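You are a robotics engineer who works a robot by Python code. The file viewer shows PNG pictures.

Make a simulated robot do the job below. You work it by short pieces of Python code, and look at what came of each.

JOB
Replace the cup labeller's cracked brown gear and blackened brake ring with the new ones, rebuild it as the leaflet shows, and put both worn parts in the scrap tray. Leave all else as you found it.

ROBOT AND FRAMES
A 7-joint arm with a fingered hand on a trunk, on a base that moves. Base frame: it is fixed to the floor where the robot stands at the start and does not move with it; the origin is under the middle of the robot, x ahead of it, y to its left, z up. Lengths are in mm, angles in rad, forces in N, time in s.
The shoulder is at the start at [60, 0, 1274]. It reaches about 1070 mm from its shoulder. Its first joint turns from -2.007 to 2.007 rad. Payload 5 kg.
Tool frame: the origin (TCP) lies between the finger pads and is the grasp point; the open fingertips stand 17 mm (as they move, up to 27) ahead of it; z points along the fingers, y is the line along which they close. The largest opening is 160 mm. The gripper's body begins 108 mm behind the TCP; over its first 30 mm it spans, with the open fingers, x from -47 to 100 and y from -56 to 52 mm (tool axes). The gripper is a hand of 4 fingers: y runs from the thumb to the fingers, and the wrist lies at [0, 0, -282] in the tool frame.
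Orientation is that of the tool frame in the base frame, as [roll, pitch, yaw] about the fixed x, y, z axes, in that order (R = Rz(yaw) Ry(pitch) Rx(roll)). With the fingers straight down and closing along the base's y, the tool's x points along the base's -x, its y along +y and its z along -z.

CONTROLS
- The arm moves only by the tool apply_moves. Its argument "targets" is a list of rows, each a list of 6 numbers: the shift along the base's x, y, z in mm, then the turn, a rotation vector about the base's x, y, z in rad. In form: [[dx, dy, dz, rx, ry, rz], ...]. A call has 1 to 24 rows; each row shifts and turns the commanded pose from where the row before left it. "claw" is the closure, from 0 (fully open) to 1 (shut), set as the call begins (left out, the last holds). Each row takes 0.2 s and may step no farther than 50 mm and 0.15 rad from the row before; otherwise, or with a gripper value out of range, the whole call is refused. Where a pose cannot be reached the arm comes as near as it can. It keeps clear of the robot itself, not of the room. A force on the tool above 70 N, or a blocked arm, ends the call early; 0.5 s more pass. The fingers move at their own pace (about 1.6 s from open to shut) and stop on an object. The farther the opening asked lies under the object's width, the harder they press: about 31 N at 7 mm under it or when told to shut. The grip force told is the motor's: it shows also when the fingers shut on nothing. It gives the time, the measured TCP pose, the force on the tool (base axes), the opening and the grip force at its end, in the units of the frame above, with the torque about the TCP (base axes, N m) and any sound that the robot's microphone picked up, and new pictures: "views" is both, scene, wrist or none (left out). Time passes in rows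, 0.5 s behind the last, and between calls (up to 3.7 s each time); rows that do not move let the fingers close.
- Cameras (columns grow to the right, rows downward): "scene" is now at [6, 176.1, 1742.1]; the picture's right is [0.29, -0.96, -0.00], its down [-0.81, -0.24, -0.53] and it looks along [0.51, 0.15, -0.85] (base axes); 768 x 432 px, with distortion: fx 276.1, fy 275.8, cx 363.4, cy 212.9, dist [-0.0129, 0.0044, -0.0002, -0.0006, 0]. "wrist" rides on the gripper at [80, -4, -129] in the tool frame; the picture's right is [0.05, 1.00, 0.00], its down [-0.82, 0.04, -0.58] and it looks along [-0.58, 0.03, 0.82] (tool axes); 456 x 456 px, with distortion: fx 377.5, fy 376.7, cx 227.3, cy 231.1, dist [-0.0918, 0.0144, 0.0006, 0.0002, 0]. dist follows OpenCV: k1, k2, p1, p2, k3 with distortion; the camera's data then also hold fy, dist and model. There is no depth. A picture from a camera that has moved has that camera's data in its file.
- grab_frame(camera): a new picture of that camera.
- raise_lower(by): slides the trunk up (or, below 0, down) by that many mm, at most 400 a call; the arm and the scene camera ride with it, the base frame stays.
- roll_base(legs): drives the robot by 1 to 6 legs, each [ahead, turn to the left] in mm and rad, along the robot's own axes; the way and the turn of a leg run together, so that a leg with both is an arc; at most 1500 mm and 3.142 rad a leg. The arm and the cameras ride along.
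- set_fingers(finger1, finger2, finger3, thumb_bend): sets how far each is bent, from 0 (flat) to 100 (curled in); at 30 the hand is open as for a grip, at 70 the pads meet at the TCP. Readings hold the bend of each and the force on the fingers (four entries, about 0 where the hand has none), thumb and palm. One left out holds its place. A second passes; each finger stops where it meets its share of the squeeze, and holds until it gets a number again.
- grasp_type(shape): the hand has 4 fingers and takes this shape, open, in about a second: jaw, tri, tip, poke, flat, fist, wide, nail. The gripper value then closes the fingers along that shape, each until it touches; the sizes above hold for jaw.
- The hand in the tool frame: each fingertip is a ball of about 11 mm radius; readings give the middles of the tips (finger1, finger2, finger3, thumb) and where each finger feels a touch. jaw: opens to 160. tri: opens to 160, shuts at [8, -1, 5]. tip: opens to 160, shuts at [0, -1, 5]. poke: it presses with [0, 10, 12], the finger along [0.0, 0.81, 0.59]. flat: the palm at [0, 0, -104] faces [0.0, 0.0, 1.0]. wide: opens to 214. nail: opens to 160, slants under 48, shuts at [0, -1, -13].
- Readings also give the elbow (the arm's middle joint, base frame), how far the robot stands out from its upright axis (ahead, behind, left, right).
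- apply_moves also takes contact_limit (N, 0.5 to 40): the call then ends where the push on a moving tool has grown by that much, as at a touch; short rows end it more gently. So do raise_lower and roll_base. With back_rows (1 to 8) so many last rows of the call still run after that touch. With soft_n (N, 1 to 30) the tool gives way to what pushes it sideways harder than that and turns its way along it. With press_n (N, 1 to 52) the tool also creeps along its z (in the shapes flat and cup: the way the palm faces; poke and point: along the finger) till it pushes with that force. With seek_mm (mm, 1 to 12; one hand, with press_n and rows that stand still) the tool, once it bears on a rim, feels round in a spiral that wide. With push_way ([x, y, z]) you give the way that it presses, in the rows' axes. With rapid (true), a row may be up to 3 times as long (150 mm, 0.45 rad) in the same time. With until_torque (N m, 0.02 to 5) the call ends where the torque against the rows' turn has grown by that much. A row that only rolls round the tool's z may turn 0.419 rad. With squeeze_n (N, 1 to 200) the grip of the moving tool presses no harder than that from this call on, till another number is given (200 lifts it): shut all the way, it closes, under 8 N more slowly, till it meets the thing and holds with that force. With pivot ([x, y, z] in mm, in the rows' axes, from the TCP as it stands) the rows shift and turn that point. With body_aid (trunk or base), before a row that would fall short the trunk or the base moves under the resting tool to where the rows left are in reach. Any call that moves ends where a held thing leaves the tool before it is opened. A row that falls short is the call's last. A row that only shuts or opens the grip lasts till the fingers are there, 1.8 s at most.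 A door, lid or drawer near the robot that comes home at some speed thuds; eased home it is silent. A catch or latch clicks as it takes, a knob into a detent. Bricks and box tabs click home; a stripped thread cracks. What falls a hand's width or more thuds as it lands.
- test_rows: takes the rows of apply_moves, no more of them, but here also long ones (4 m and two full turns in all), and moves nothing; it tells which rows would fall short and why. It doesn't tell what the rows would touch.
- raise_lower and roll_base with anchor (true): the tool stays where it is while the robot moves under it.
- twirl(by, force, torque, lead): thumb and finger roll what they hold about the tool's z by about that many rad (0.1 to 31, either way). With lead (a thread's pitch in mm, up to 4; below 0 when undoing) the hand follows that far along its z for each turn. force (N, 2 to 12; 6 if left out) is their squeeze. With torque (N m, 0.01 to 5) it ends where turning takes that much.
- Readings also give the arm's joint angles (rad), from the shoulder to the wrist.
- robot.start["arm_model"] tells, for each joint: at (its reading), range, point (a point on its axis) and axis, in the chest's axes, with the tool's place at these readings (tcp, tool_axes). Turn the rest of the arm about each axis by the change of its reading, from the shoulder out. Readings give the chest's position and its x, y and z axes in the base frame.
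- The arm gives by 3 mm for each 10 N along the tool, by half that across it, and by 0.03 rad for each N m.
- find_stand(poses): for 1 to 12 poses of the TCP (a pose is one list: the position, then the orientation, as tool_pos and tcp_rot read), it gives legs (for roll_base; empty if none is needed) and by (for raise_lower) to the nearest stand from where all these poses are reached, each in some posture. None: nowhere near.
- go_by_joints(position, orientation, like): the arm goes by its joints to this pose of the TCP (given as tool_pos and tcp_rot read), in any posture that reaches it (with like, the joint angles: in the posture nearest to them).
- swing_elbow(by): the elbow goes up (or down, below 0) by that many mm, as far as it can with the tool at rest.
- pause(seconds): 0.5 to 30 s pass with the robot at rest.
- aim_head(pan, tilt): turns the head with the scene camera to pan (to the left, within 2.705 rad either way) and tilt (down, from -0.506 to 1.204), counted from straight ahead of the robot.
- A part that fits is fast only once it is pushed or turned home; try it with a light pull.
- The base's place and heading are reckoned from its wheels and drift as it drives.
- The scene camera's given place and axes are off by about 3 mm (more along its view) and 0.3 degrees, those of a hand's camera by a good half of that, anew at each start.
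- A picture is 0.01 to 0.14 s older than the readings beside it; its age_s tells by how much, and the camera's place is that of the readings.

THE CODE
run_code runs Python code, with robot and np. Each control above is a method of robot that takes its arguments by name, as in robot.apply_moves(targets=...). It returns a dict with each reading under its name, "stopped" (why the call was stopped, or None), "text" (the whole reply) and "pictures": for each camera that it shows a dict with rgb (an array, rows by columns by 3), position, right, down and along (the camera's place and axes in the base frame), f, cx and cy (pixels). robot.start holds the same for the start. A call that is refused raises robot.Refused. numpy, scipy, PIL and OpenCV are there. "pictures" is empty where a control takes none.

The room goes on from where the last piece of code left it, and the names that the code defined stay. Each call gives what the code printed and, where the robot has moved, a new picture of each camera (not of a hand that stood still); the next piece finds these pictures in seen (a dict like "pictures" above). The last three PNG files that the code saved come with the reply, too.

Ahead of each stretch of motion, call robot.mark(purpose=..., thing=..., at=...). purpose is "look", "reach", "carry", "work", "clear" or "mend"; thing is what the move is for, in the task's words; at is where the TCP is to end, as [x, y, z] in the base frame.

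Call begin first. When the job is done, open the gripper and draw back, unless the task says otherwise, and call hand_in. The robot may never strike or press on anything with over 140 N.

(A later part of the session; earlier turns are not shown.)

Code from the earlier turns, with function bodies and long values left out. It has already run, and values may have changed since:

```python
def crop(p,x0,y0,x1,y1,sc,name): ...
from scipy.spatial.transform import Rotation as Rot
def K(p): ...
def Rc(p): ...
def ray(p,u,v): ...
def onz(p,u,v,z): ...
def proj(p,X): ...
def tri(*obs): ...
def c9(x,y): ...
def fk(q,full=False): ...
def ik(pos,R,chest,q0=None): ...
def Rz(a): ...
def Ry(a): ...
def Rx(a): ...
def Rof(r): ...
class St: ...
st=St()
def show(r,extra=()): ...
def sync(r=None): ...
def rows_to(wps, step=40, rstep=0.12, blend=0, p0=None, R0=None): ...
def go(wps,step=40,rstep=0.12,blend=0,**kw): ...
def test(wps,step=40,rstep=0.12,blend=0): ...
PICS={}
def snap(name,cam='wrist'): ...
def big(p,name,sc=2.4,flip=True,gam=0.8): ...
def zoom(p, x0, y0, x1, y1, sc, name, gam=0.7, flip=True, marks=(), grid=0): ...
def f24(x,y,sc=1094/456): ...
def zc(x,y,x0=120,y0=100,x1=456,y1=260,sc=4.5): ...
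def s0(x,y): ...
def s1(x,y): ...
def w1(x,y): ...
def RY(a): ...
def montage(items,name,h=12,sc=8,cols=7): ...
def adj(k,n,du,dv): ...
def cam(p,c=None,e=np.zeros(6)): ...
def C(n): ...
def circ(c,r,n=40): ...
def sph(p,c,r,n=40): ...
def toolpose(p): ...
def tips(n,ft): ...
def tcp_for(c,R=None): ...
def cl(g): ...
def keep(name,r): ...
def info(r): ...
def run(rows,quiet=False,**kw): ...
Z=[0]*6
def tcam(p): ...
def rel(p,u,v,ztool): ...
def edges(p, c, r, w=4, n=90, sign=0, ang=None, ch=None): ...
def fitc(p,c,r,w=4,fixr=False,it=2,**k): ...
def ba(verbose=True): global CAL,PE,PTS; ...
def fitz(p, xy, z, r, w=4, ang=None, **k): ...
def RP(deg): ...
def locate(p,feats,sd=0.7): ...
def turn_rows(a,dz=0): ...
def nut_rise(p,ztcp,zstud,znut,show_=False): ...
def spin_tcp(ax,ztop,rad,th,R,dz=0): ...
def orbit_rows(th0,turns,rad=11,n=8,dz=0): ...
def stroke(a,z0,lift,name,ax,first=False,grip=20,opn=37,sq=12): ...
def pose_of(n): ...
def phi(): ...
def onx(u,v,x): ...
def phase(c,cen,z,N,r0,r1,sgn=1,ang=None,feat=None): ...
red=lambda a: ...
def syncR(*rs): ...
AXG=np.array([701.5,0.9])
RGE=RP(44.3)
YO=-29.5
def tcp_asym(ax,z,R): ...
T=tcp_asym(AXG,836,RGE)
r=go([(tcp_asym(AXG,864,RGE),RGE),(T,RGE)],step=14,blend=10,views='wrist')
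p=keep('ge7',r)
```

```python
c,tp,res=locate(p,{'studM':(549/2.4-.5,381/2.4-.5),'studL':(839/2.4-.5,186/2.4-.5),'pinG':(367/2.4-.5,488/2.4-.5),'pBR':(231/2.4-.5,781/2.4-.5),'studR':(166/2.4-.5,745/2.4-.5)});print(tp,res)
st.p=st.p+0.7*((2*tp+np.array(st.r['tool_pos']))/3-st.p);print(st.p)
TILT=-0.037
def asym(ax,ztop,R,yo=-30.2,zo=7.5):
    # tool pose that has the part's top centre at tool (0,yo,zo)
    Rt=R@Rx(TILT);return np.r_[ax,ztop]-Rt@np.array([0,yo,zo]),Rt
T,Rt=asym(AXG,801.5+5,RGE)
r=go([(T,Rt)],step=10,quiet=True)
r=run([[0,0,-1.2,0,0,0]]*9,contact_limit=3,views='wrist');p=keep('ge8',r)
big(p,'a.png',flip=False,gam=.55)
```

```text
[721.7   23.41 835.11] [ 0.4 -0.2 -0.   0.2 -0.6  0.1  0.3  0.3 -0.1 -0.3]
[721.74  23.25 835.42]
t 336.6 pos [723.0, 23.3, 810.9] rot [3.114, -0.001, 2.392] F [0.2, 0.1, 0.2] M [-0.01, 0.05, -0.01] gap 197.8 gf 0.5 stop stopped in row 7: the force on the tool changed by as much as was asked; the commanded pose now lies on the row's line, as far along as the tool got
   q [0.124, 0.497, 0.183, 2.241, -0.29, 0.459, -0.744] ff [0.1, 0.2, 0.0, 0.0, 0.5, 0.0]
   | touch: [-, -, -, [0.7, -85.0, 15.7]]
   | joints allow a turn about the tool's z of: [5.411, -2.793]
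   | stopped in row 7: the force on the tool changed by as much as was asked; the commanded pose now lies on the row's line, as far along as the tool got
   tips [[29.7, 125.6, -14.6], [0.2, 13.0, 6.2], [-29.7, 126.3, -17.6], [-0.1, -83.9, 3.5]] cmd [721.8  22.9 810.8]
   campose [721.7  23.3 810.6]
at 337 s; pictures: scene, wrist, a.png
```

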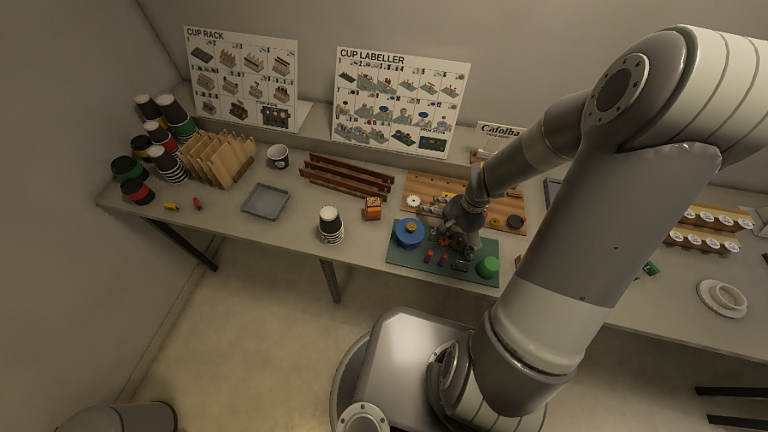

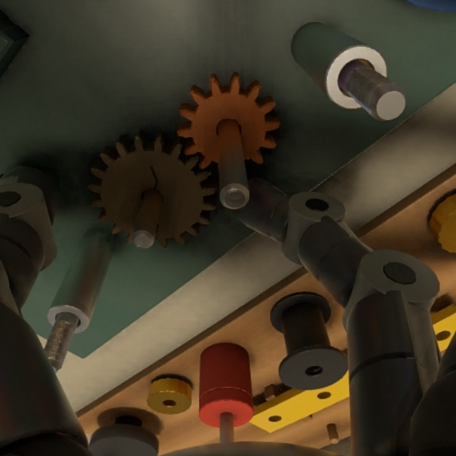

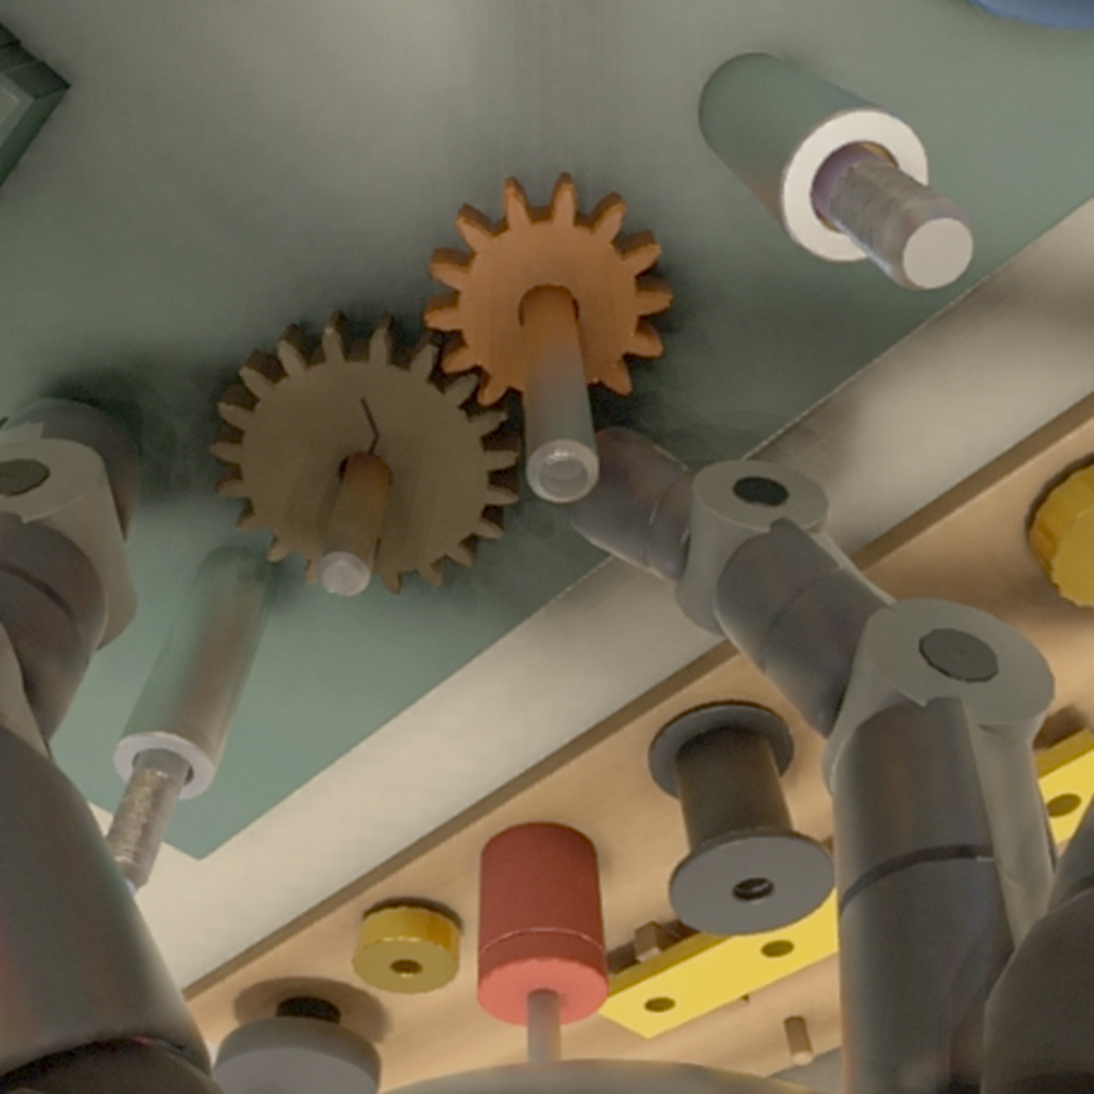

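```python
r=run([[0,0,-0.8,0,0,0]],squeeze_n=12,quiet=True)
r=robot.set_fingers(finger2=80,thumb_bend=52);st.r=r;show(r,('fingertips','bend','shape'))
r=run([Z,Z],views='wrist');p=keep('ge9',r);print(r['bend'])
big(p,'a.png',flip=False,gam=.55)
```

```text
t 338.1 pos [721.2, 23.4, 810.3] rot [3.122, -0.001, 2.392] F [-0.7, -0.5, 3.5] M [-0.27, 0.21, 0.03] gap 183.6 gf 1.5 stop None
   q [0.115, 0.497, 0.176, 2.238, -0.297, 0.468, -0.74] ff [0.0, 0.0, 0.0, 0.0, 3.6, 0.0]
   | mean force: [-0.65, -0.66, 3.64]
   | shape: fingers
   | bend: [0.0, 72.0, 0.0, 47.0]
   | fingertips: [[29.7, 125.6, -14.6], [-0.2, 5.3, 3.3], [-29.7, 126.3, -17.6], [0.0, -70.4, 5.9]]
   | touch: [-, -, -, [-0.2, -77.3, 16.8]]
t 338.6 pos [721.2, 23.4, 810.3] rot [3.122, -0.001, 2.392] F [-0.5, -1.2, 3.6] M [-0.23, 0.22, -0.01] gap 183.5 gf 2.2 stop None
   q [0.115, 0.497, 0.176, 2.238, -0.297, 0.468, -0.74] ff [0.0, 0.1, 0.0, 0.0, 3.7, 0.1]
   | mean force: [-0.87, -0.97, 3.83]
   | touch: [-, -, -, [-0.1, -76.6, 17.0]]
   | joints allow a turn about the tool's z of: [5.411, -2.793]
   tips [[29.7, 125.6, -14.6], [-0.2, 5.3, 3.3], [-29.7, 126.3, -17.6], [0.0, -70.4, 5.9]] cmd [721.8  22.9 810. ]
   campose [720.5  22.7 810.4]
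[0.0, 72.0, 0.0, 47.0]
at 339 s; pictures: scene, wrist, a.png
```

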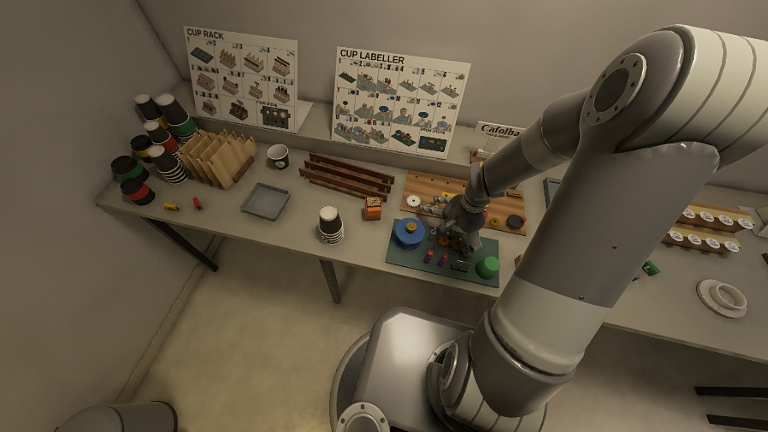

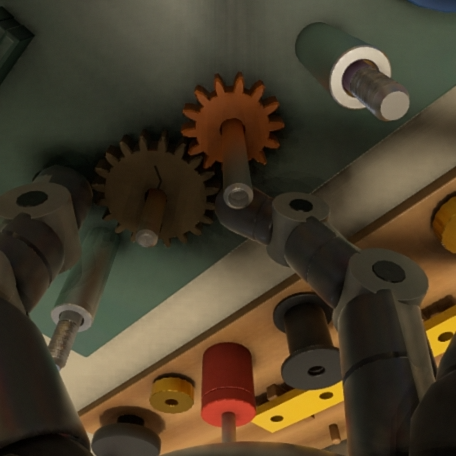

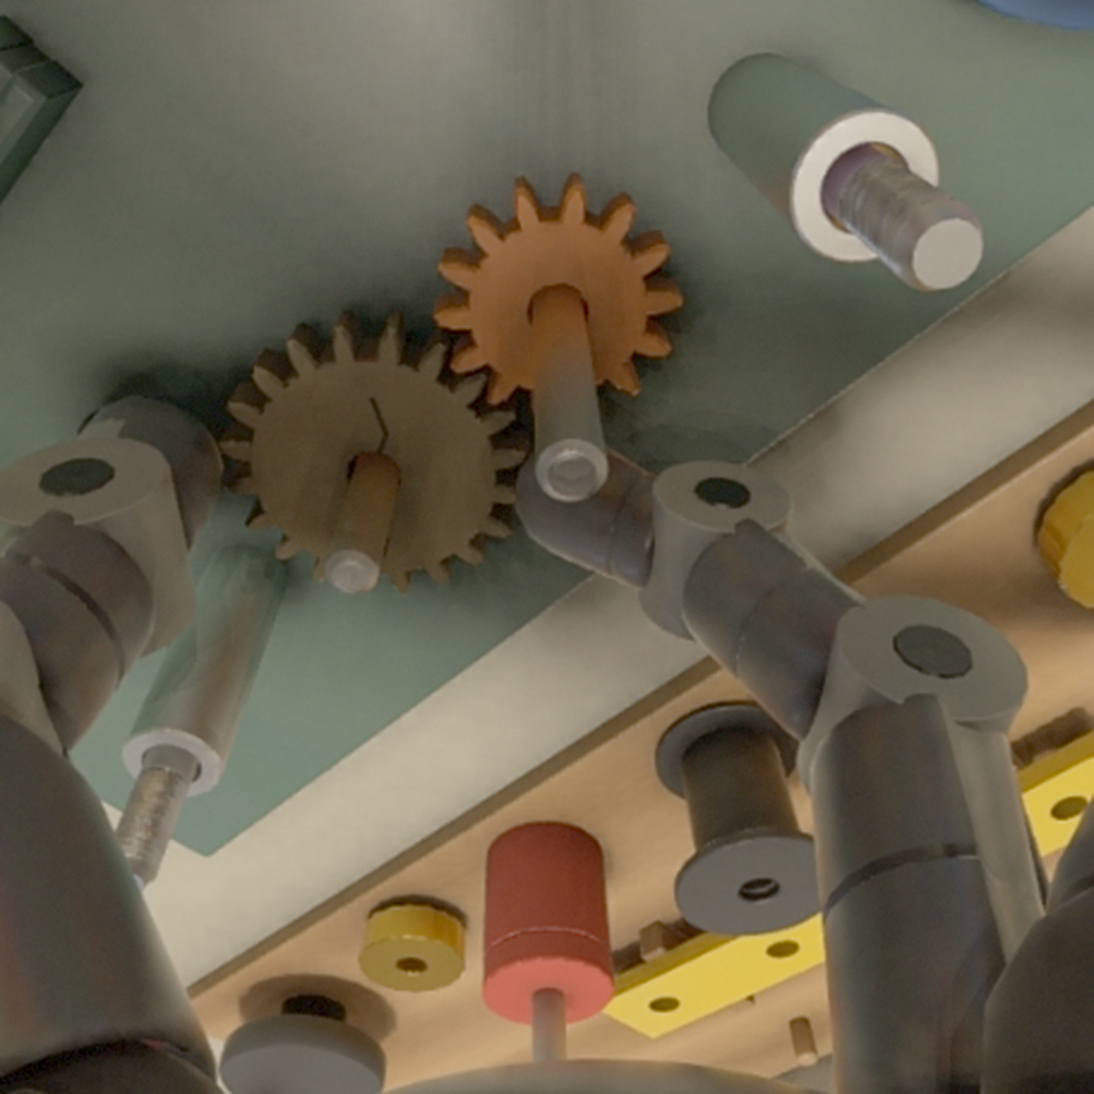

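```python
piv=st.p+st.R@np.array([0,-70.4,5.9]);R2=st.R@Rx(0.055);P2=piv+[0,0,0.9]-R2@np.array([0,-70.4,5.9])
print(P2-st.p)
r=go([(P2,R2)],step=2,rstep=0.02,quiet=True)
r=run([Z,Z],views='wrist');p=keep('ge10',r);print(r['bend'])
big(p,'a.png',flip=False,gam=.55)
```

```text
[ 0.25  0.27 -2.97]
t 340.4 pos [722.6, 23.1, 807.3] rot [-3.117, -0.005, 2.388] F [-1.0, 1.0, 2.9] M [-0.13, 0.14, 0.0] gap 182.7 gf 3.6 stop None
   q [0.066, 0.518, 0.145, 2.206, -0.332, 0.522, -0.714] ff [0.1, 2.1, 0.1, 0.0, 3.6, 0.1]
   | mean force: [-0.16, 0.1, 3.13]
   | touch: [-, [0.1, -3.6, 6.5], -, [-1.6, -64.5, 13.0]]
   | joints allow a turn about the tool's z of: [5.585, -2.793]
   tips [[29.7, 125.6, -14.6], [0.0, 3.2, 2.7], [-29.7, 126.3, -17.6], [0.3, -69.4, 5.8]] cmd [722.   23.1 807. ]
   campose [721.5  22.8 808.1]
[0.0, 73.0, 0.0, 47.0]
at 340 s; pictures: scene, wrist, a.png
```

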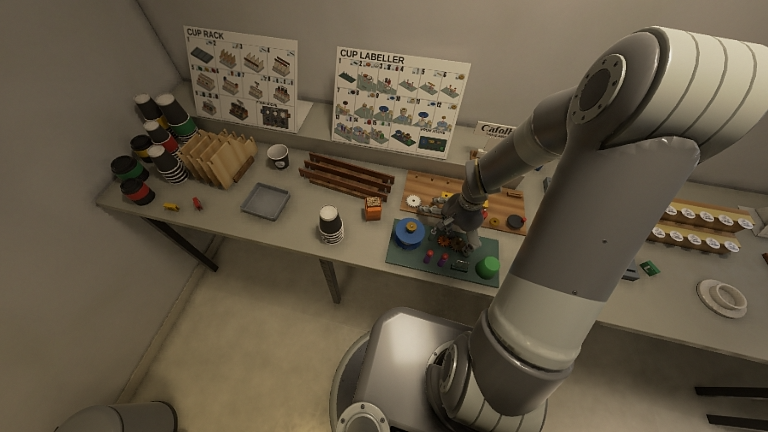

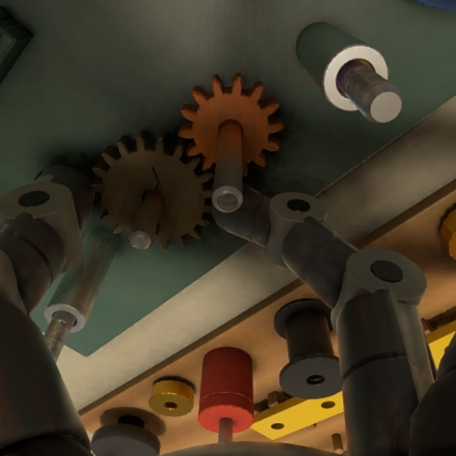

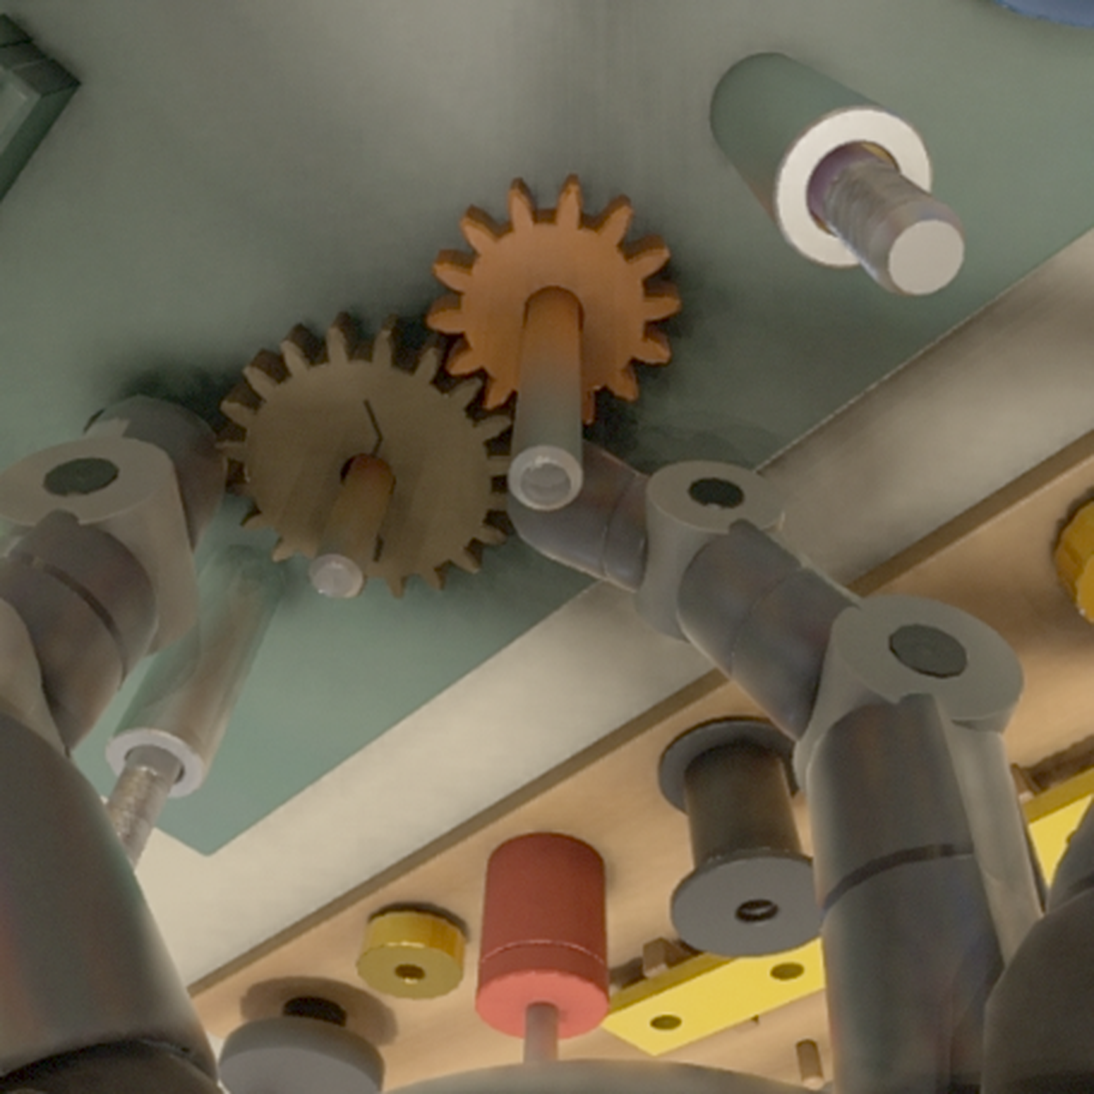

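```python
piv=st.p+st.R@np.array([0,-69.4,5.8]);R2=st.R@Rx(0.04);P2=piv+[0,0,0.3]-R2@np.array([0,-69.4,5.8])
r=go([(P2,R2)],step=2,rstep=0.015,views='wrist');print(r['bend'])
r=run([Z,Z,Z],squeeze_n=24,views='wrist');p=keep('ge11',r);print(r['bend'])
```

```text
t 341.4 pos [722.2, 23.5, 805.4] rot [-3.083, 0.002, 2.392] F [-0.4, 1.1, 5.1] M [-0.06, 0.06, -0.01] gap 182.6 gf 5.0 stop None
   q [0.021, 0.531, 0.117, 2.185, -0.361, 0.557, -0.684] ff [0.0, 6.2, 0.1, 0.0, 3.3, 0.1]
   | touch: [-, [0.2, -3.3, 11.0], -, [0.3, -59.4, 10.2]]
   | joints allow a turn about the tool's z of: [5.411, -2.793]
   tips [[29.7, 125.6, -14.6], [-0.1, 3.8, 1.7], [-29.7, 126.3, -17.6], [0.3, -69.4, 5.8]] cmd [722.1  23.2 804.5]
   campose [722.3  23.9 806.3]
[0.0, 73.0, 0.0, 47.0]
t 342.5 pos [722.0, 23.2, 805.3] rot [-3.083, 0.002, 2.392] F [-0.1, -0.6, 5.6] M [-0.05, 0.05, -0.01] gap 183.9 gf 4.2 stop None
   q [0.021, 0.531, 0.117, 2.185, -0.361, 0.557, -0.684] ff [0.0, 5.8, 0.1, 0.0, 2.6, 0.0]
   | mean force: [-0.03, -0.29, 5.88]
   | touch: [-, [0.5, -2.0, 10.7], -, [0.3, -60.6, 10.5]]
   | joints allow a turn about the tool's z of: [5.411, -2.793]
   tips [[30.7, 127.6, -17.3], [-0.2, 4.0, 2.3], [-29.7, 126.3, -17.6], [0.3, -69.4, 5.8]] cmd [722.1  23.2 804.5]
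   campose [722.1  23.7 806.2]
[0.0, 73.0, 0.0, 47.0]
at 342 s; pictures: scene, wrist
```

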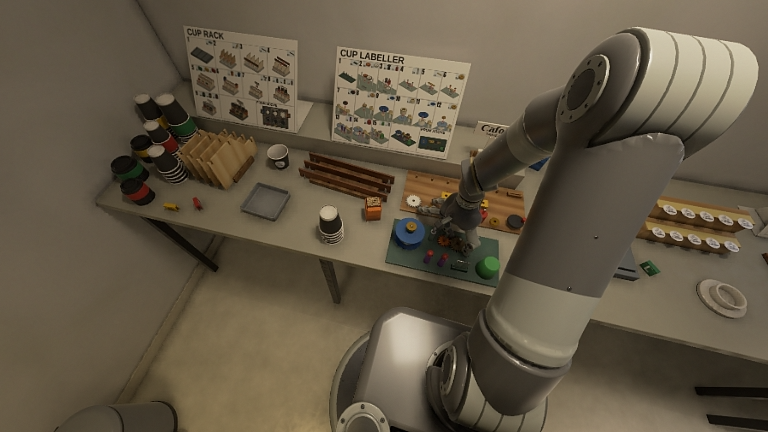

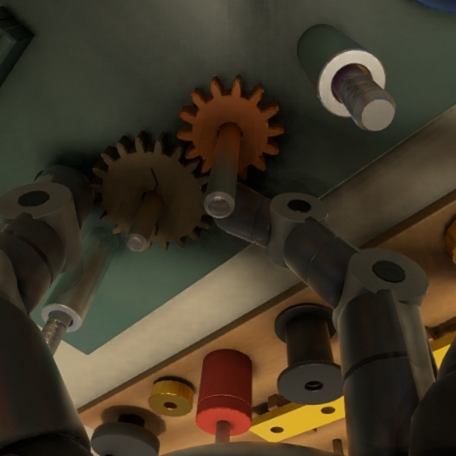

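```python
robot.mark(purpose="carry",thing="brown gear",at=[682,663,815])
r=robot.set_fingers(finger2=82,thumb_bend=55);st.r=r;show(r,('fingertips','bend','shape'))
r=run([[0,0,1.5,0,0,0]]*4,views='wrist');p=keep('ge12',r);print(r['bend'])
montage([(n,PICS[n],(150,190)) for n in ['ge11','ge12']],'a.png',h=120,sc=3,cols=2)
```

```text
t 343.4 pos [720.8, 22.5, 806.6] rot [-3.076, 0.003, 2.391] F [-2.6, -3.1, 6.3] M [-0.13, 0.09, 0.05] gap 179.3 gf 16.0 stop None
   q [0.019, 0.531, 0.115, 2.187, -0.365, 0.562, -0.684] ff [0.0, 15.0, 0.0, 0.1, 18.0, 0.0]
   | mean force: [-1.27, -2.39, 6.45]
   | shape: fingers
   | bend: [0.0, 73.0, 0.0, 48.0]
   | fingertips: [[30.7, 127.6, -17.3], [0.3, 5.9, 2.3], [-29.7, 126.3, -17.6], [-0.5, -63.6, 6.8]]
   | touch: [-, [0.2, -0.9, 4.7], -, [0.5, -54.7, 8.7]]
t 344.6 pos [721.7, 22.4, 811.4] rot [-3.074, 0.003, 2.391] F [-1.3, -3.3, 4.4] M [-0.22, 0.23, 0.06] gap 175.8 gf 9.7 stop None
   q [0.021, 0.518, 0.117, 2.185, -0.367, 0.579, -0.691] ff [0.1, 7.7, 0.1, 0.1, 12.5, 0.0]
   | touch: [-, [0.1, -1.2, 11.3], -, [-0.1, -54.2, 13.3]]
   | joints allow a turn about the tool's z of: [5.411, -2.793]
   tips [[30.7, 127.6, -17.3], [-0.3, 3.3, 1.0], [-29.7, 126.3, -17.6], [-0.2, -60.2, 6.2]] cmd [722.1  23.2 810.5]
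   campose [721.6  23.1 810.7]
[0.0, 73.0, 0.0, 48.0]
at 345 s; pictures: scene, wrist, a.png
```

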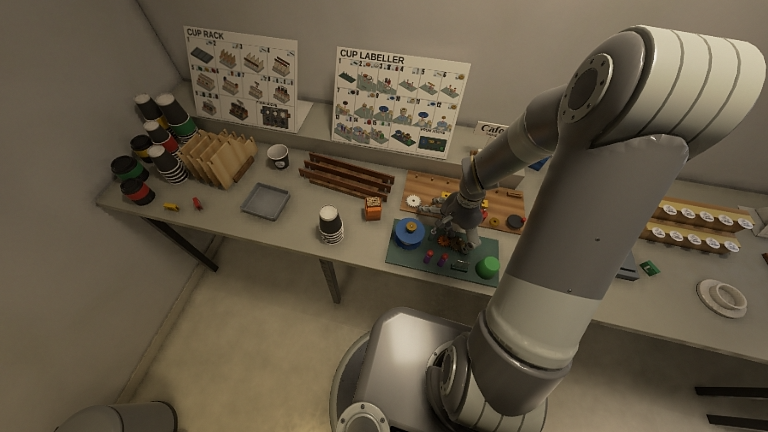

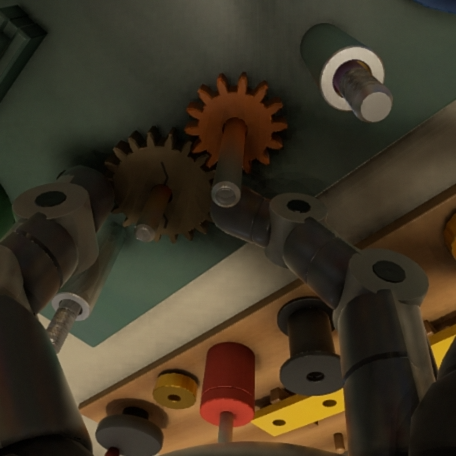

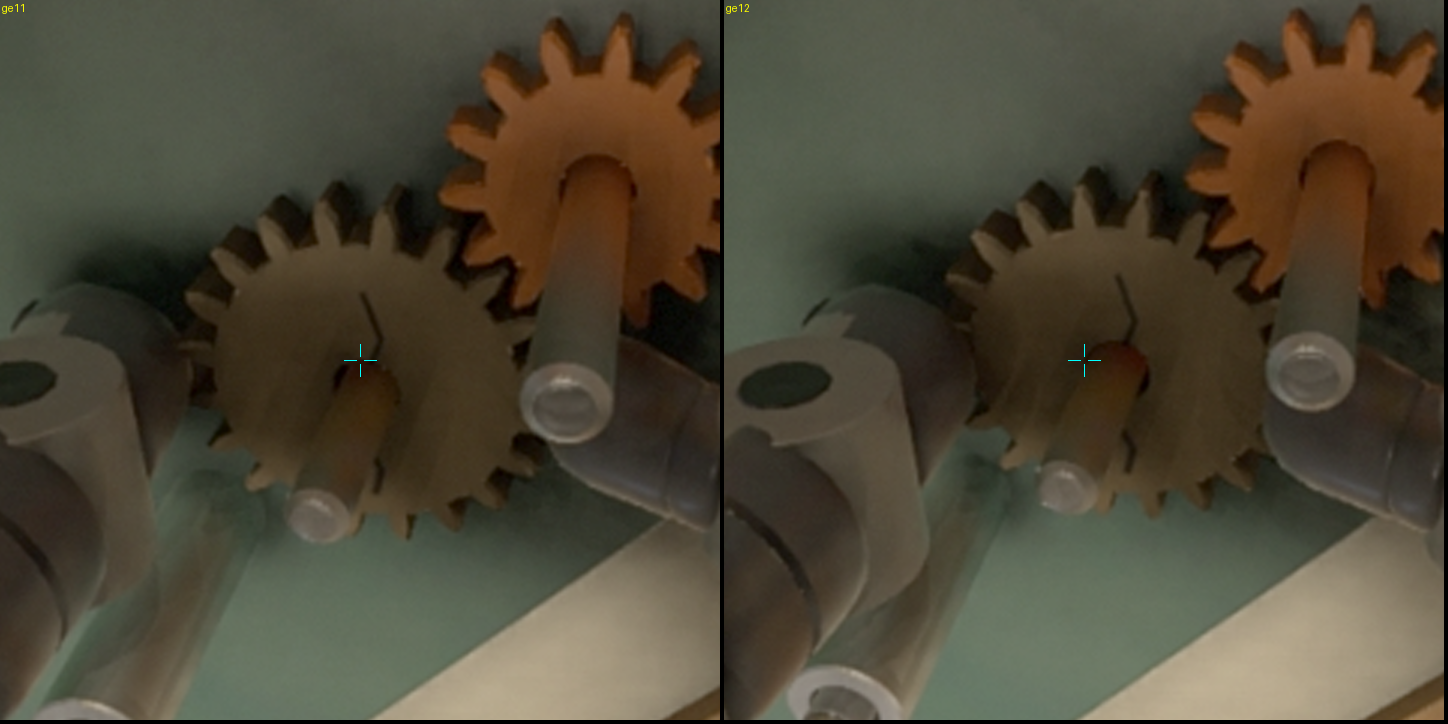

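```python
robot.mark(purpose="mend",thing="brown gear",at=[*AXG,815])
r=robot.set_fingers(finger2=62,thumb_bend=44);st.r=r;show(r,('fingertips','bend'))
r=go([(st.p+[-3,-3,9],st.R),(np.r_[AXG,828]+RGE@np.array([0,12,0]),RGE)],step=8,blend=4,quiet=True)
r=go([([*AXG,826],RGE)],step=6,claw=cl(56),squeeze_n=200,quiet=True)
r=run([Z,Z,Z],views='wrist');p=keep('ge13',r);print(r['bend'],r['shape'])
big(p,'a.png',flip=False,gam=.55)
```

```text
t 345.9 pos [723.2, 23.8, 811.5] rot [-3.085, 0.002, 2.391] F [-1.9, -0.7, 3.4] M [0.02, -0.01, 0.02] gap 181.2 gf 2.1 stop None
   q [0.028, 0.517, 0.122, 2.189, -0.36, 0.567, -0.693] ff [0.1, 3.9, 0.0, 0.0, 0.0, 0.0]
   | mean force: [-0.73, -0.89, 2.1]
   | bend: [0.0, 62.0, 0.0, 45.0]
   | fingertips: [[30.7, 127.6, -17.3], [0.6, 26.1, 5.4], [-29.7, 126.3, -17.6], [0.1, -66.2, 3.6]]
   | touch: [-, [1.1, 25.2, 18.7], -, -]
t 349.4 pos [701.8, 0.1, 824.8] rot [-3.134, -0.003, 2.39] F [0.6, 0.4, -0.4] M [0.0, 0.0, 0.0] gap 56.2 gf 0.1 stop None
   q [0.148, 0.436, 0.166, 2.283, -0.302, 0.51, -0.792] ff [0.0, 0.0, 0.0, 0.0, 0.0, 0.0]
   | mean force: [0.17, -0.01, -0.32]
   | joints allow a turn about the tool's z of: [5.585, -2.793]
   tips [[30.3, 125.1, -14.7], [-0.3, 38.8, -5.5], [-30.4, 124.5, -15.1], [0.0, -39.8, -7.0]] cmd [701.5   0.9 826. ]
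   campose [701.1   0.8 826.1]
[1.0, 58.0, 1.0, 42.0] nail
at 349 s; pictures: scene, wrist, a.png
```

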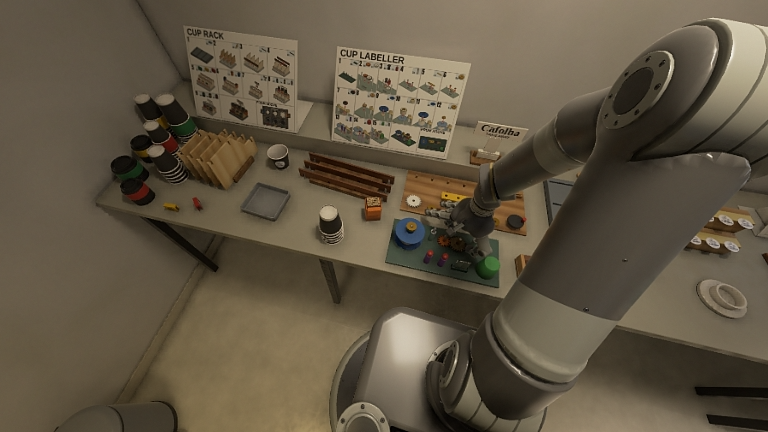

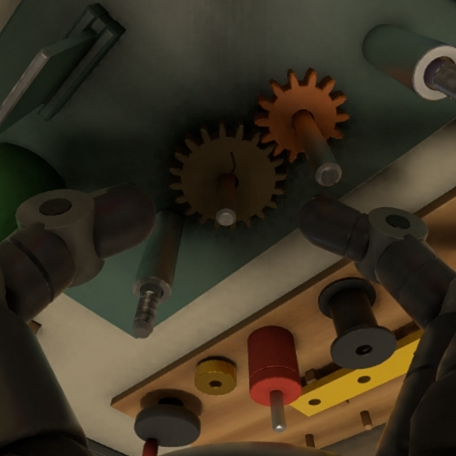

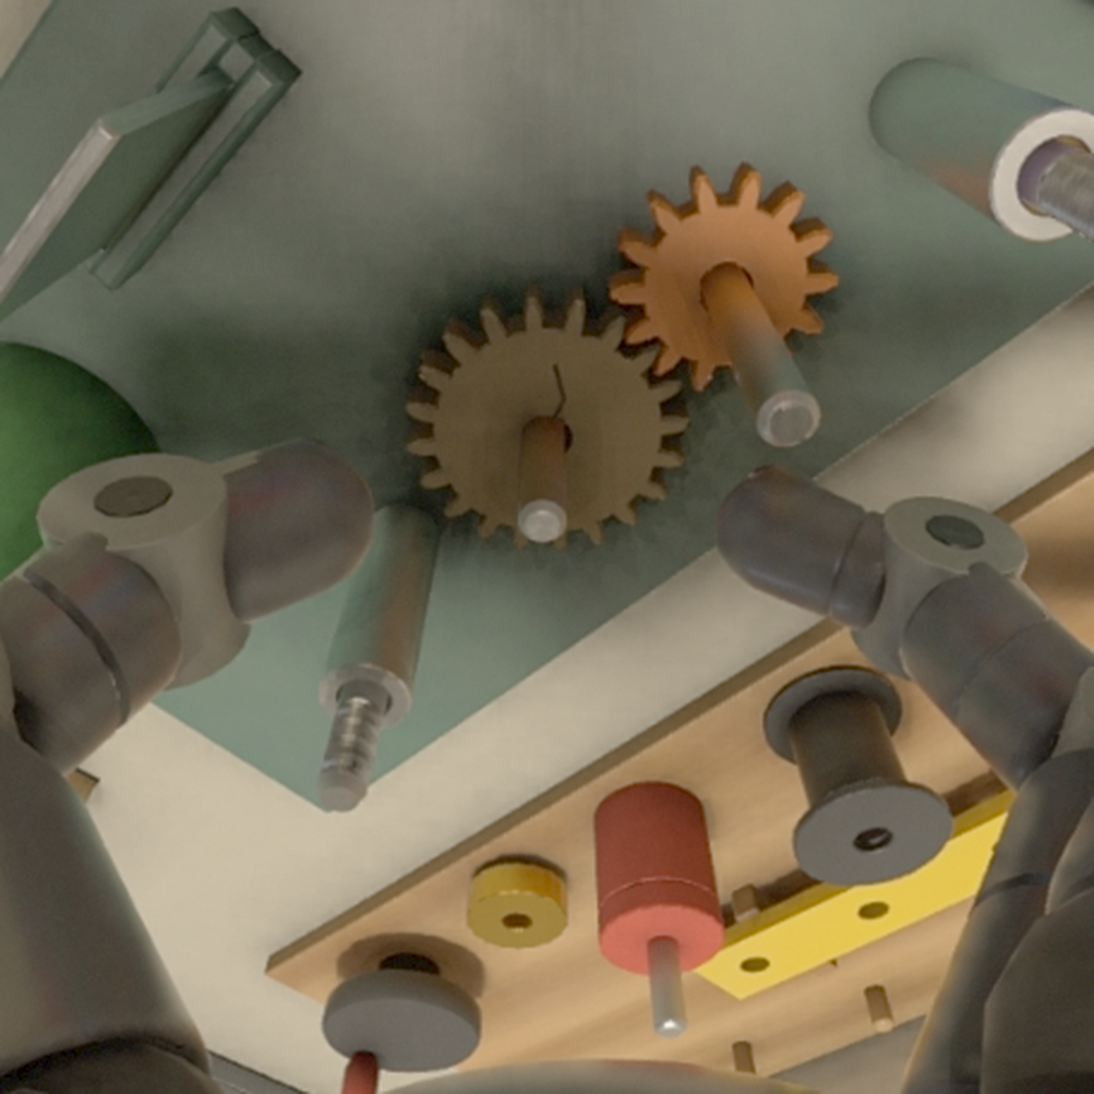

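```python
zt_=st.m[2]-801.5
a_,b_=rel(p,407/2.4-.5,410/2.4-.5,zt_),rel(p,687/2.4-.5,425/2.4-.5,zt_);print(a_,b_,rel(p,541/2.4-.5,521/2.4-.5,st.m[2]-831.5))
print('inner',rel(p,373/2.4-.5,505/2.4-.5,-7),rel(p,718/2.4-.5,530/2.4-.5,-5.5))
Rm=syncR(st.r)
```

```text
[  4.33 -25.71  23.93] [ 3.81 26.9  23.93] [ 0.31 -0.33 -6.07]
inner [  2.66 -27.26  -7.  ] [-0.35 28.83 -5.5 ]
R err [-0.0039, 0.0067, -0.0053]
at 349 s; pictures: none, as the robot has not moved
```

```python
st.R=Rot.from_rotvec([-0.003,0.006,-0.004]).as_matrix()@st.R
robot.mark(purpose="reach",thing="brown gear",at=[*AXG,798])
r=go([([*AXG,814],RGE)],step=6,quiet=True)
r=run([[0,0,-2,0,0,0]]*9,contact_limit=4,views='wrist');p=keep('ge14',r)
big(p,'a.png',flip=False,gam=.55)
```

```text
t 352.6 pos [701.4, 1.6, 799.0] rot [-3.139, 0.002, 2.4] F [0.3, -0.7, 1.9] M [-0.07, 0.06, -0.02] gap 56.1 gf 0.0 stop stopped in row 9: the force on the tool changed by as much as was asked; the commanded pose now lies on the row's line, as far along as the tool got
   q [0.131, 0.501, 0.143, 2.286, -0.305, 0.422, -0.754] ff [0.0, 0.1, 0.0, 0.0, 1.9, 0.1]
   | touch: [-, -, -, [1.6, -37.6, 6.6]]
   | joints allow a turn about the tool's z of: [5.411, -2.967]
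   | stopped in row 9: the force on the tool changed by as much as was asked; the commanded pose now lies on the row's line, as far along as the tool got
   tips [[30.3, 125.1, -14.7], [-0.3, 38.8, -5.5], [-30.4, 124.5, -15.1], [-0.8, -41.0, -7.9]] cmd [701.5   0.9 798. ]
   campose [701.    0.6 797. ]
at 353 s; pictures: scene, wrist, a.png
```

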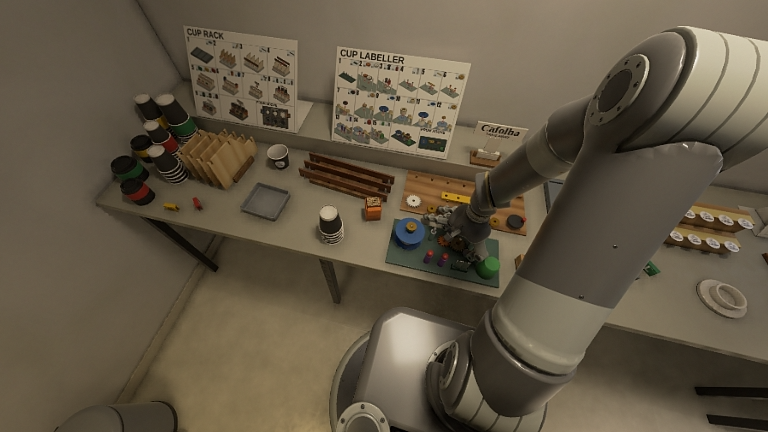

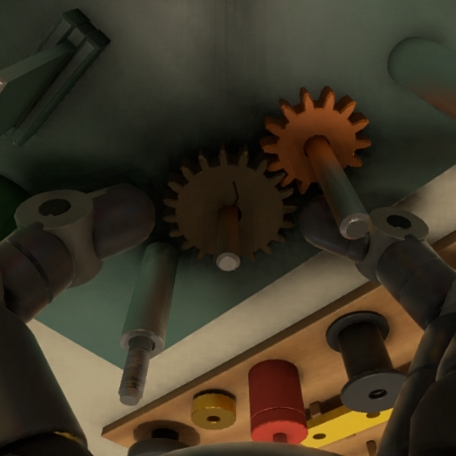

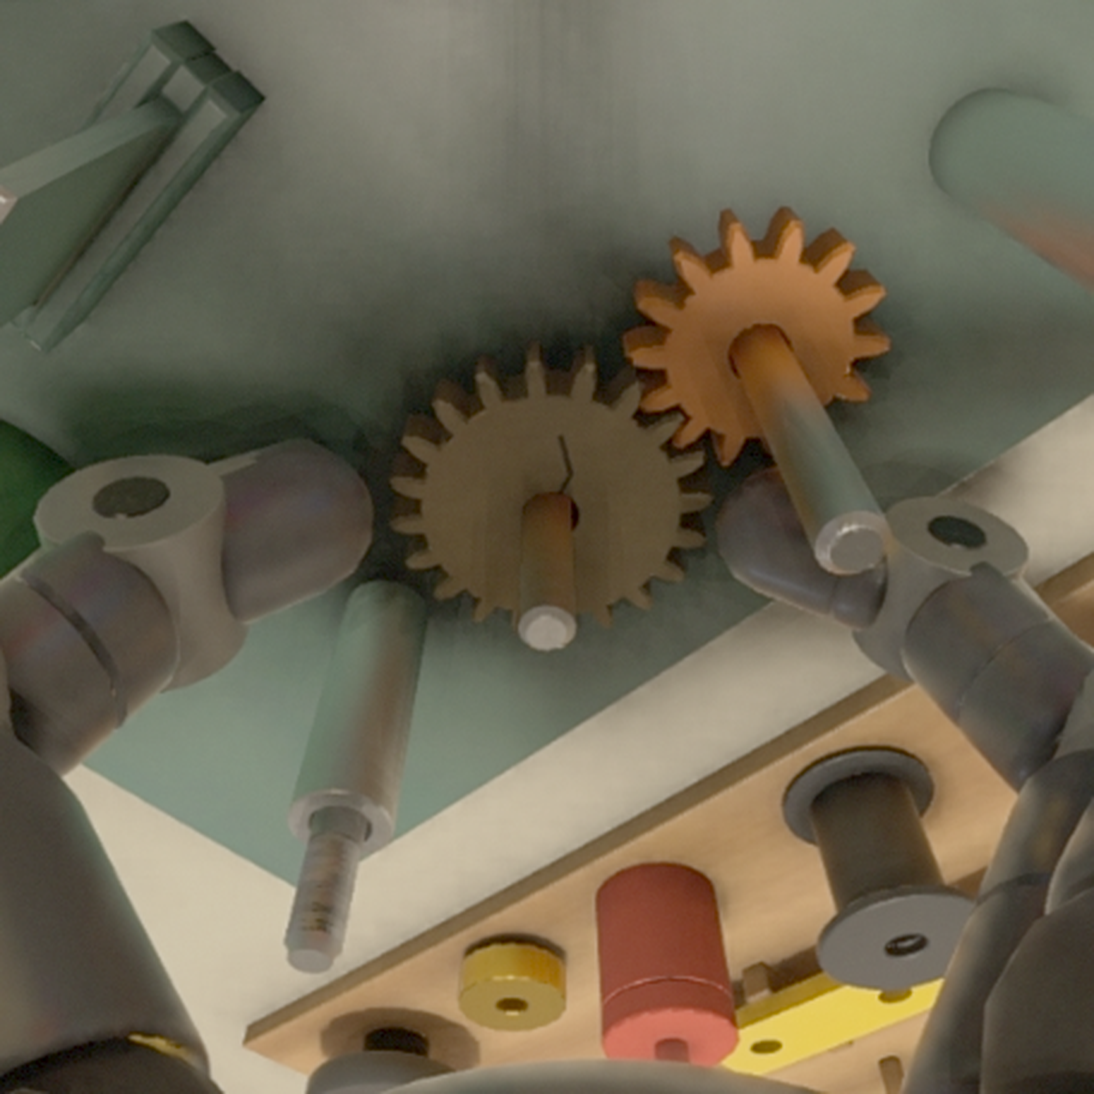

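```python
r=run([[0,0,-0.4,*(st.R@np.array([0.012,0,0]))],Z,Z,Z],claw=1,squeeze_n=5,press_n=3,views='wrist');p=keep('ge15',r)
r=run([Z,Z,Z,Z],press_n=3,views='wrist');p=keep('ge16',r)
big(p,'a.png',flip=False,gam=.55)
```

```text
t 353.9 pos [700.5, 2.3, 797.8] rot [-3.132, -0.004, 2.403] F [2.3, 3.0, -0.2] M [-0.02, -0.01, 0.01] gap 45.2 gf 5.1 stop None
   q [0.124, 0.506, 0.141, 2.279, -0.311, 0.435, -0.754] ff [0.0, 4.6, 0.0, 0.0, 2.1, 0.0]
   | mean force: [0.93, 0.98, 0.1]
   | touch: [-, [-1.0, 26.3, -1.7], -, [0.3, -28.4, -0.7]]
   | joints allow a turn about the tool's z of: [5.411, -2.793]
   tips [[29.5, 118.6, -9.2], [-0.2, 32.0, -10.8], [-29.9, 119.3, -9.2], [0.2, -36.6, -11.9]] cmd [701.5   0.9 797.6]
   campose [701.8   1.7 797.5]
t 355.1 pos [701.8, 1.1, 797.4] rot [-3.141, 0.006, 2.398] F [1.9, 2.9, 6.2] M [0.32, -0.24, -0.02] gap 44.6 gf 5.3 stop None
   q [0.126, 0.504, 0.141, 2.285, -0.305, 0.415, -0.747] ff [2.9, 4.2, 1.7, 0.0, 3.9, 0.0]
   | mean force: [2.13, 2.71, 2.54]
   | touch: [[34.4, 103.3, 5.9], [-0.3, 24.7, -1.3], [-30.1, 102.0, 11.0], [-0.7, -28.7, -1.3]]
   | joints allow a turn about the tool's z of: [5.411, -2.967]
   tips [[29.3, 105.8, -0.6], [-0.4, 30.7, -11.0], [-30.4, 102.1, 1.5], [-0.5, -35.5, -13.1]] cmd [701.5   0.9 798.2]
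   campose [702.1   1.4 799.1]
at 355 s; pictures: scene, wrist, a.png
```

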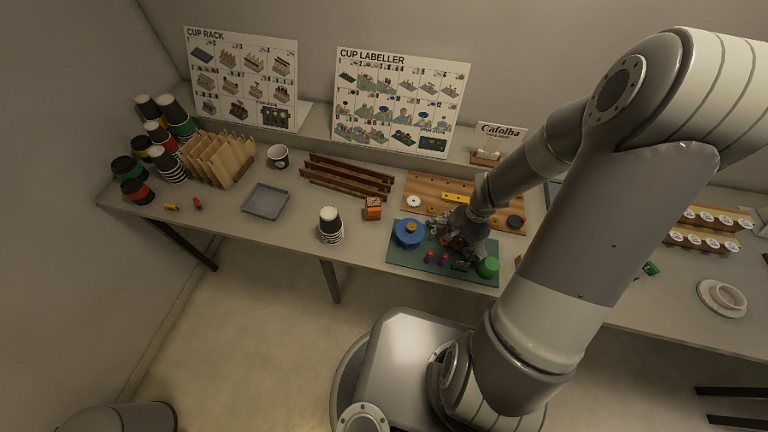

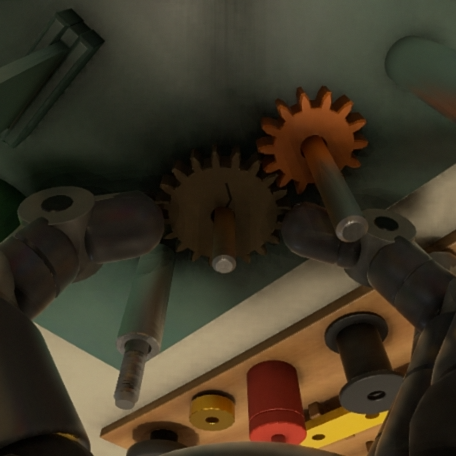

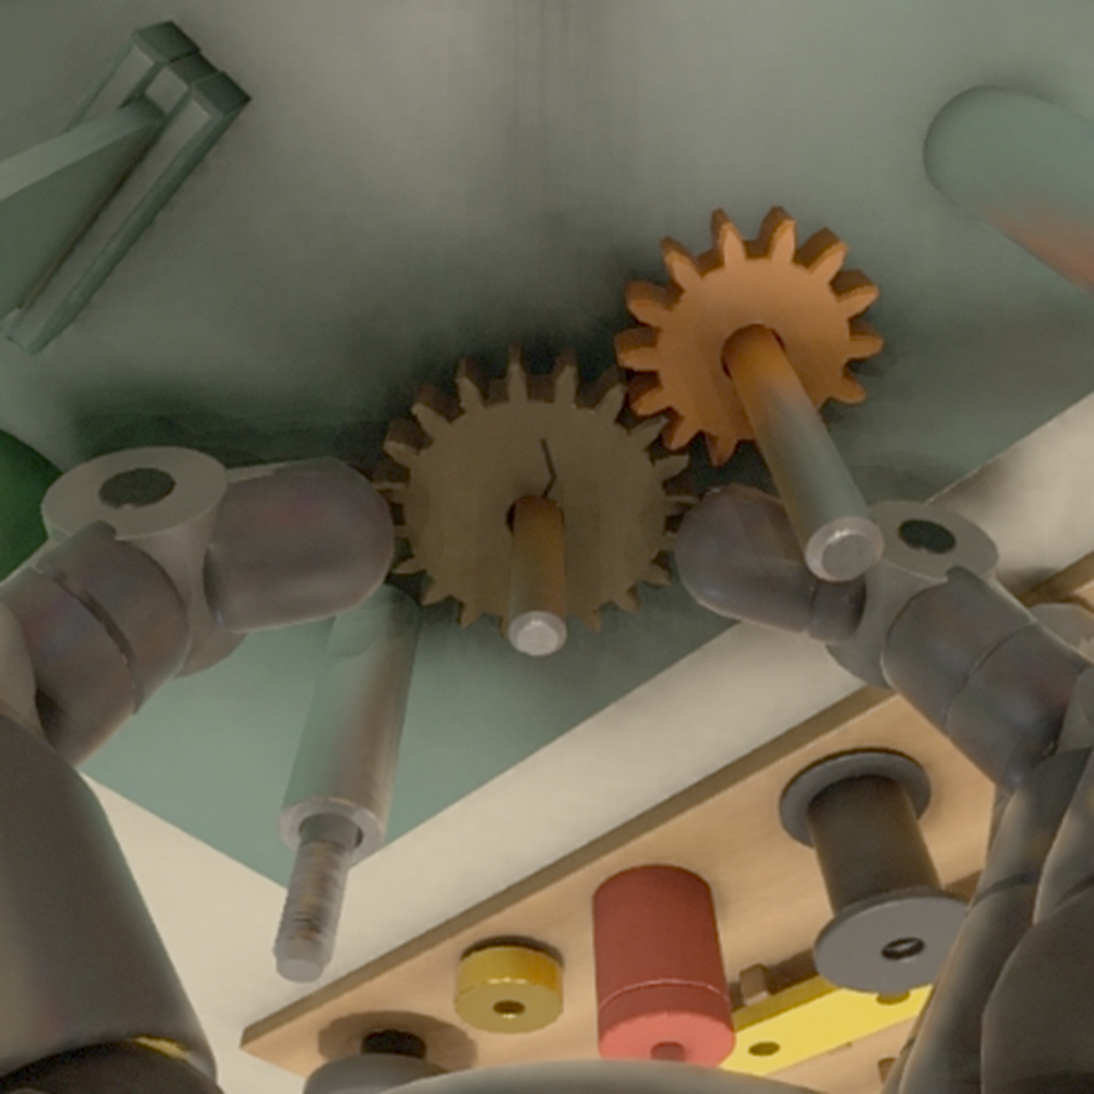

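```python
robot.mark(purpose="carry",thing="brown gear",at=[682,663,805])
r=run([[0,0,4,0,0,0]]*4,squeeze_n=7,views='wrist');p=keep('ge17',r)
big(p,'a.png',flip=False,gam=.55)
```

```text
t 356.3 pos [701.2, 1.7, 811.6] rot [-3.132, 0.005, 2.401] F [2.3, 1.8, -0.9] M [0.03, -0.02, -0.01] gap 44.8 gf 7.4 stop None
   q [0.127, 0.469, 0.147, 2.286, -0.312, 0.463, -0.764] ff [0.0, 7.3, 0.0, 0.1, 3.6, 0.0]
   | touch: [-, [-0.8, 26.7, -1.4], -, [-0.4, -27.7, -1.0]]
   | joints allow a turn about the tool's z of: [5.585, -2.793]
   tips [[31.4, 95.1, 4.7], [-0.1, 32.1, -11.7], [-30.2, 94.8, 3.9], [-0.5, -35.5, -13.1]] cmd [701.5   0.9 814.2]
   campose [700.1   1.9 811.2]
at 356 s; pictures: scene, wrist, a.png
```

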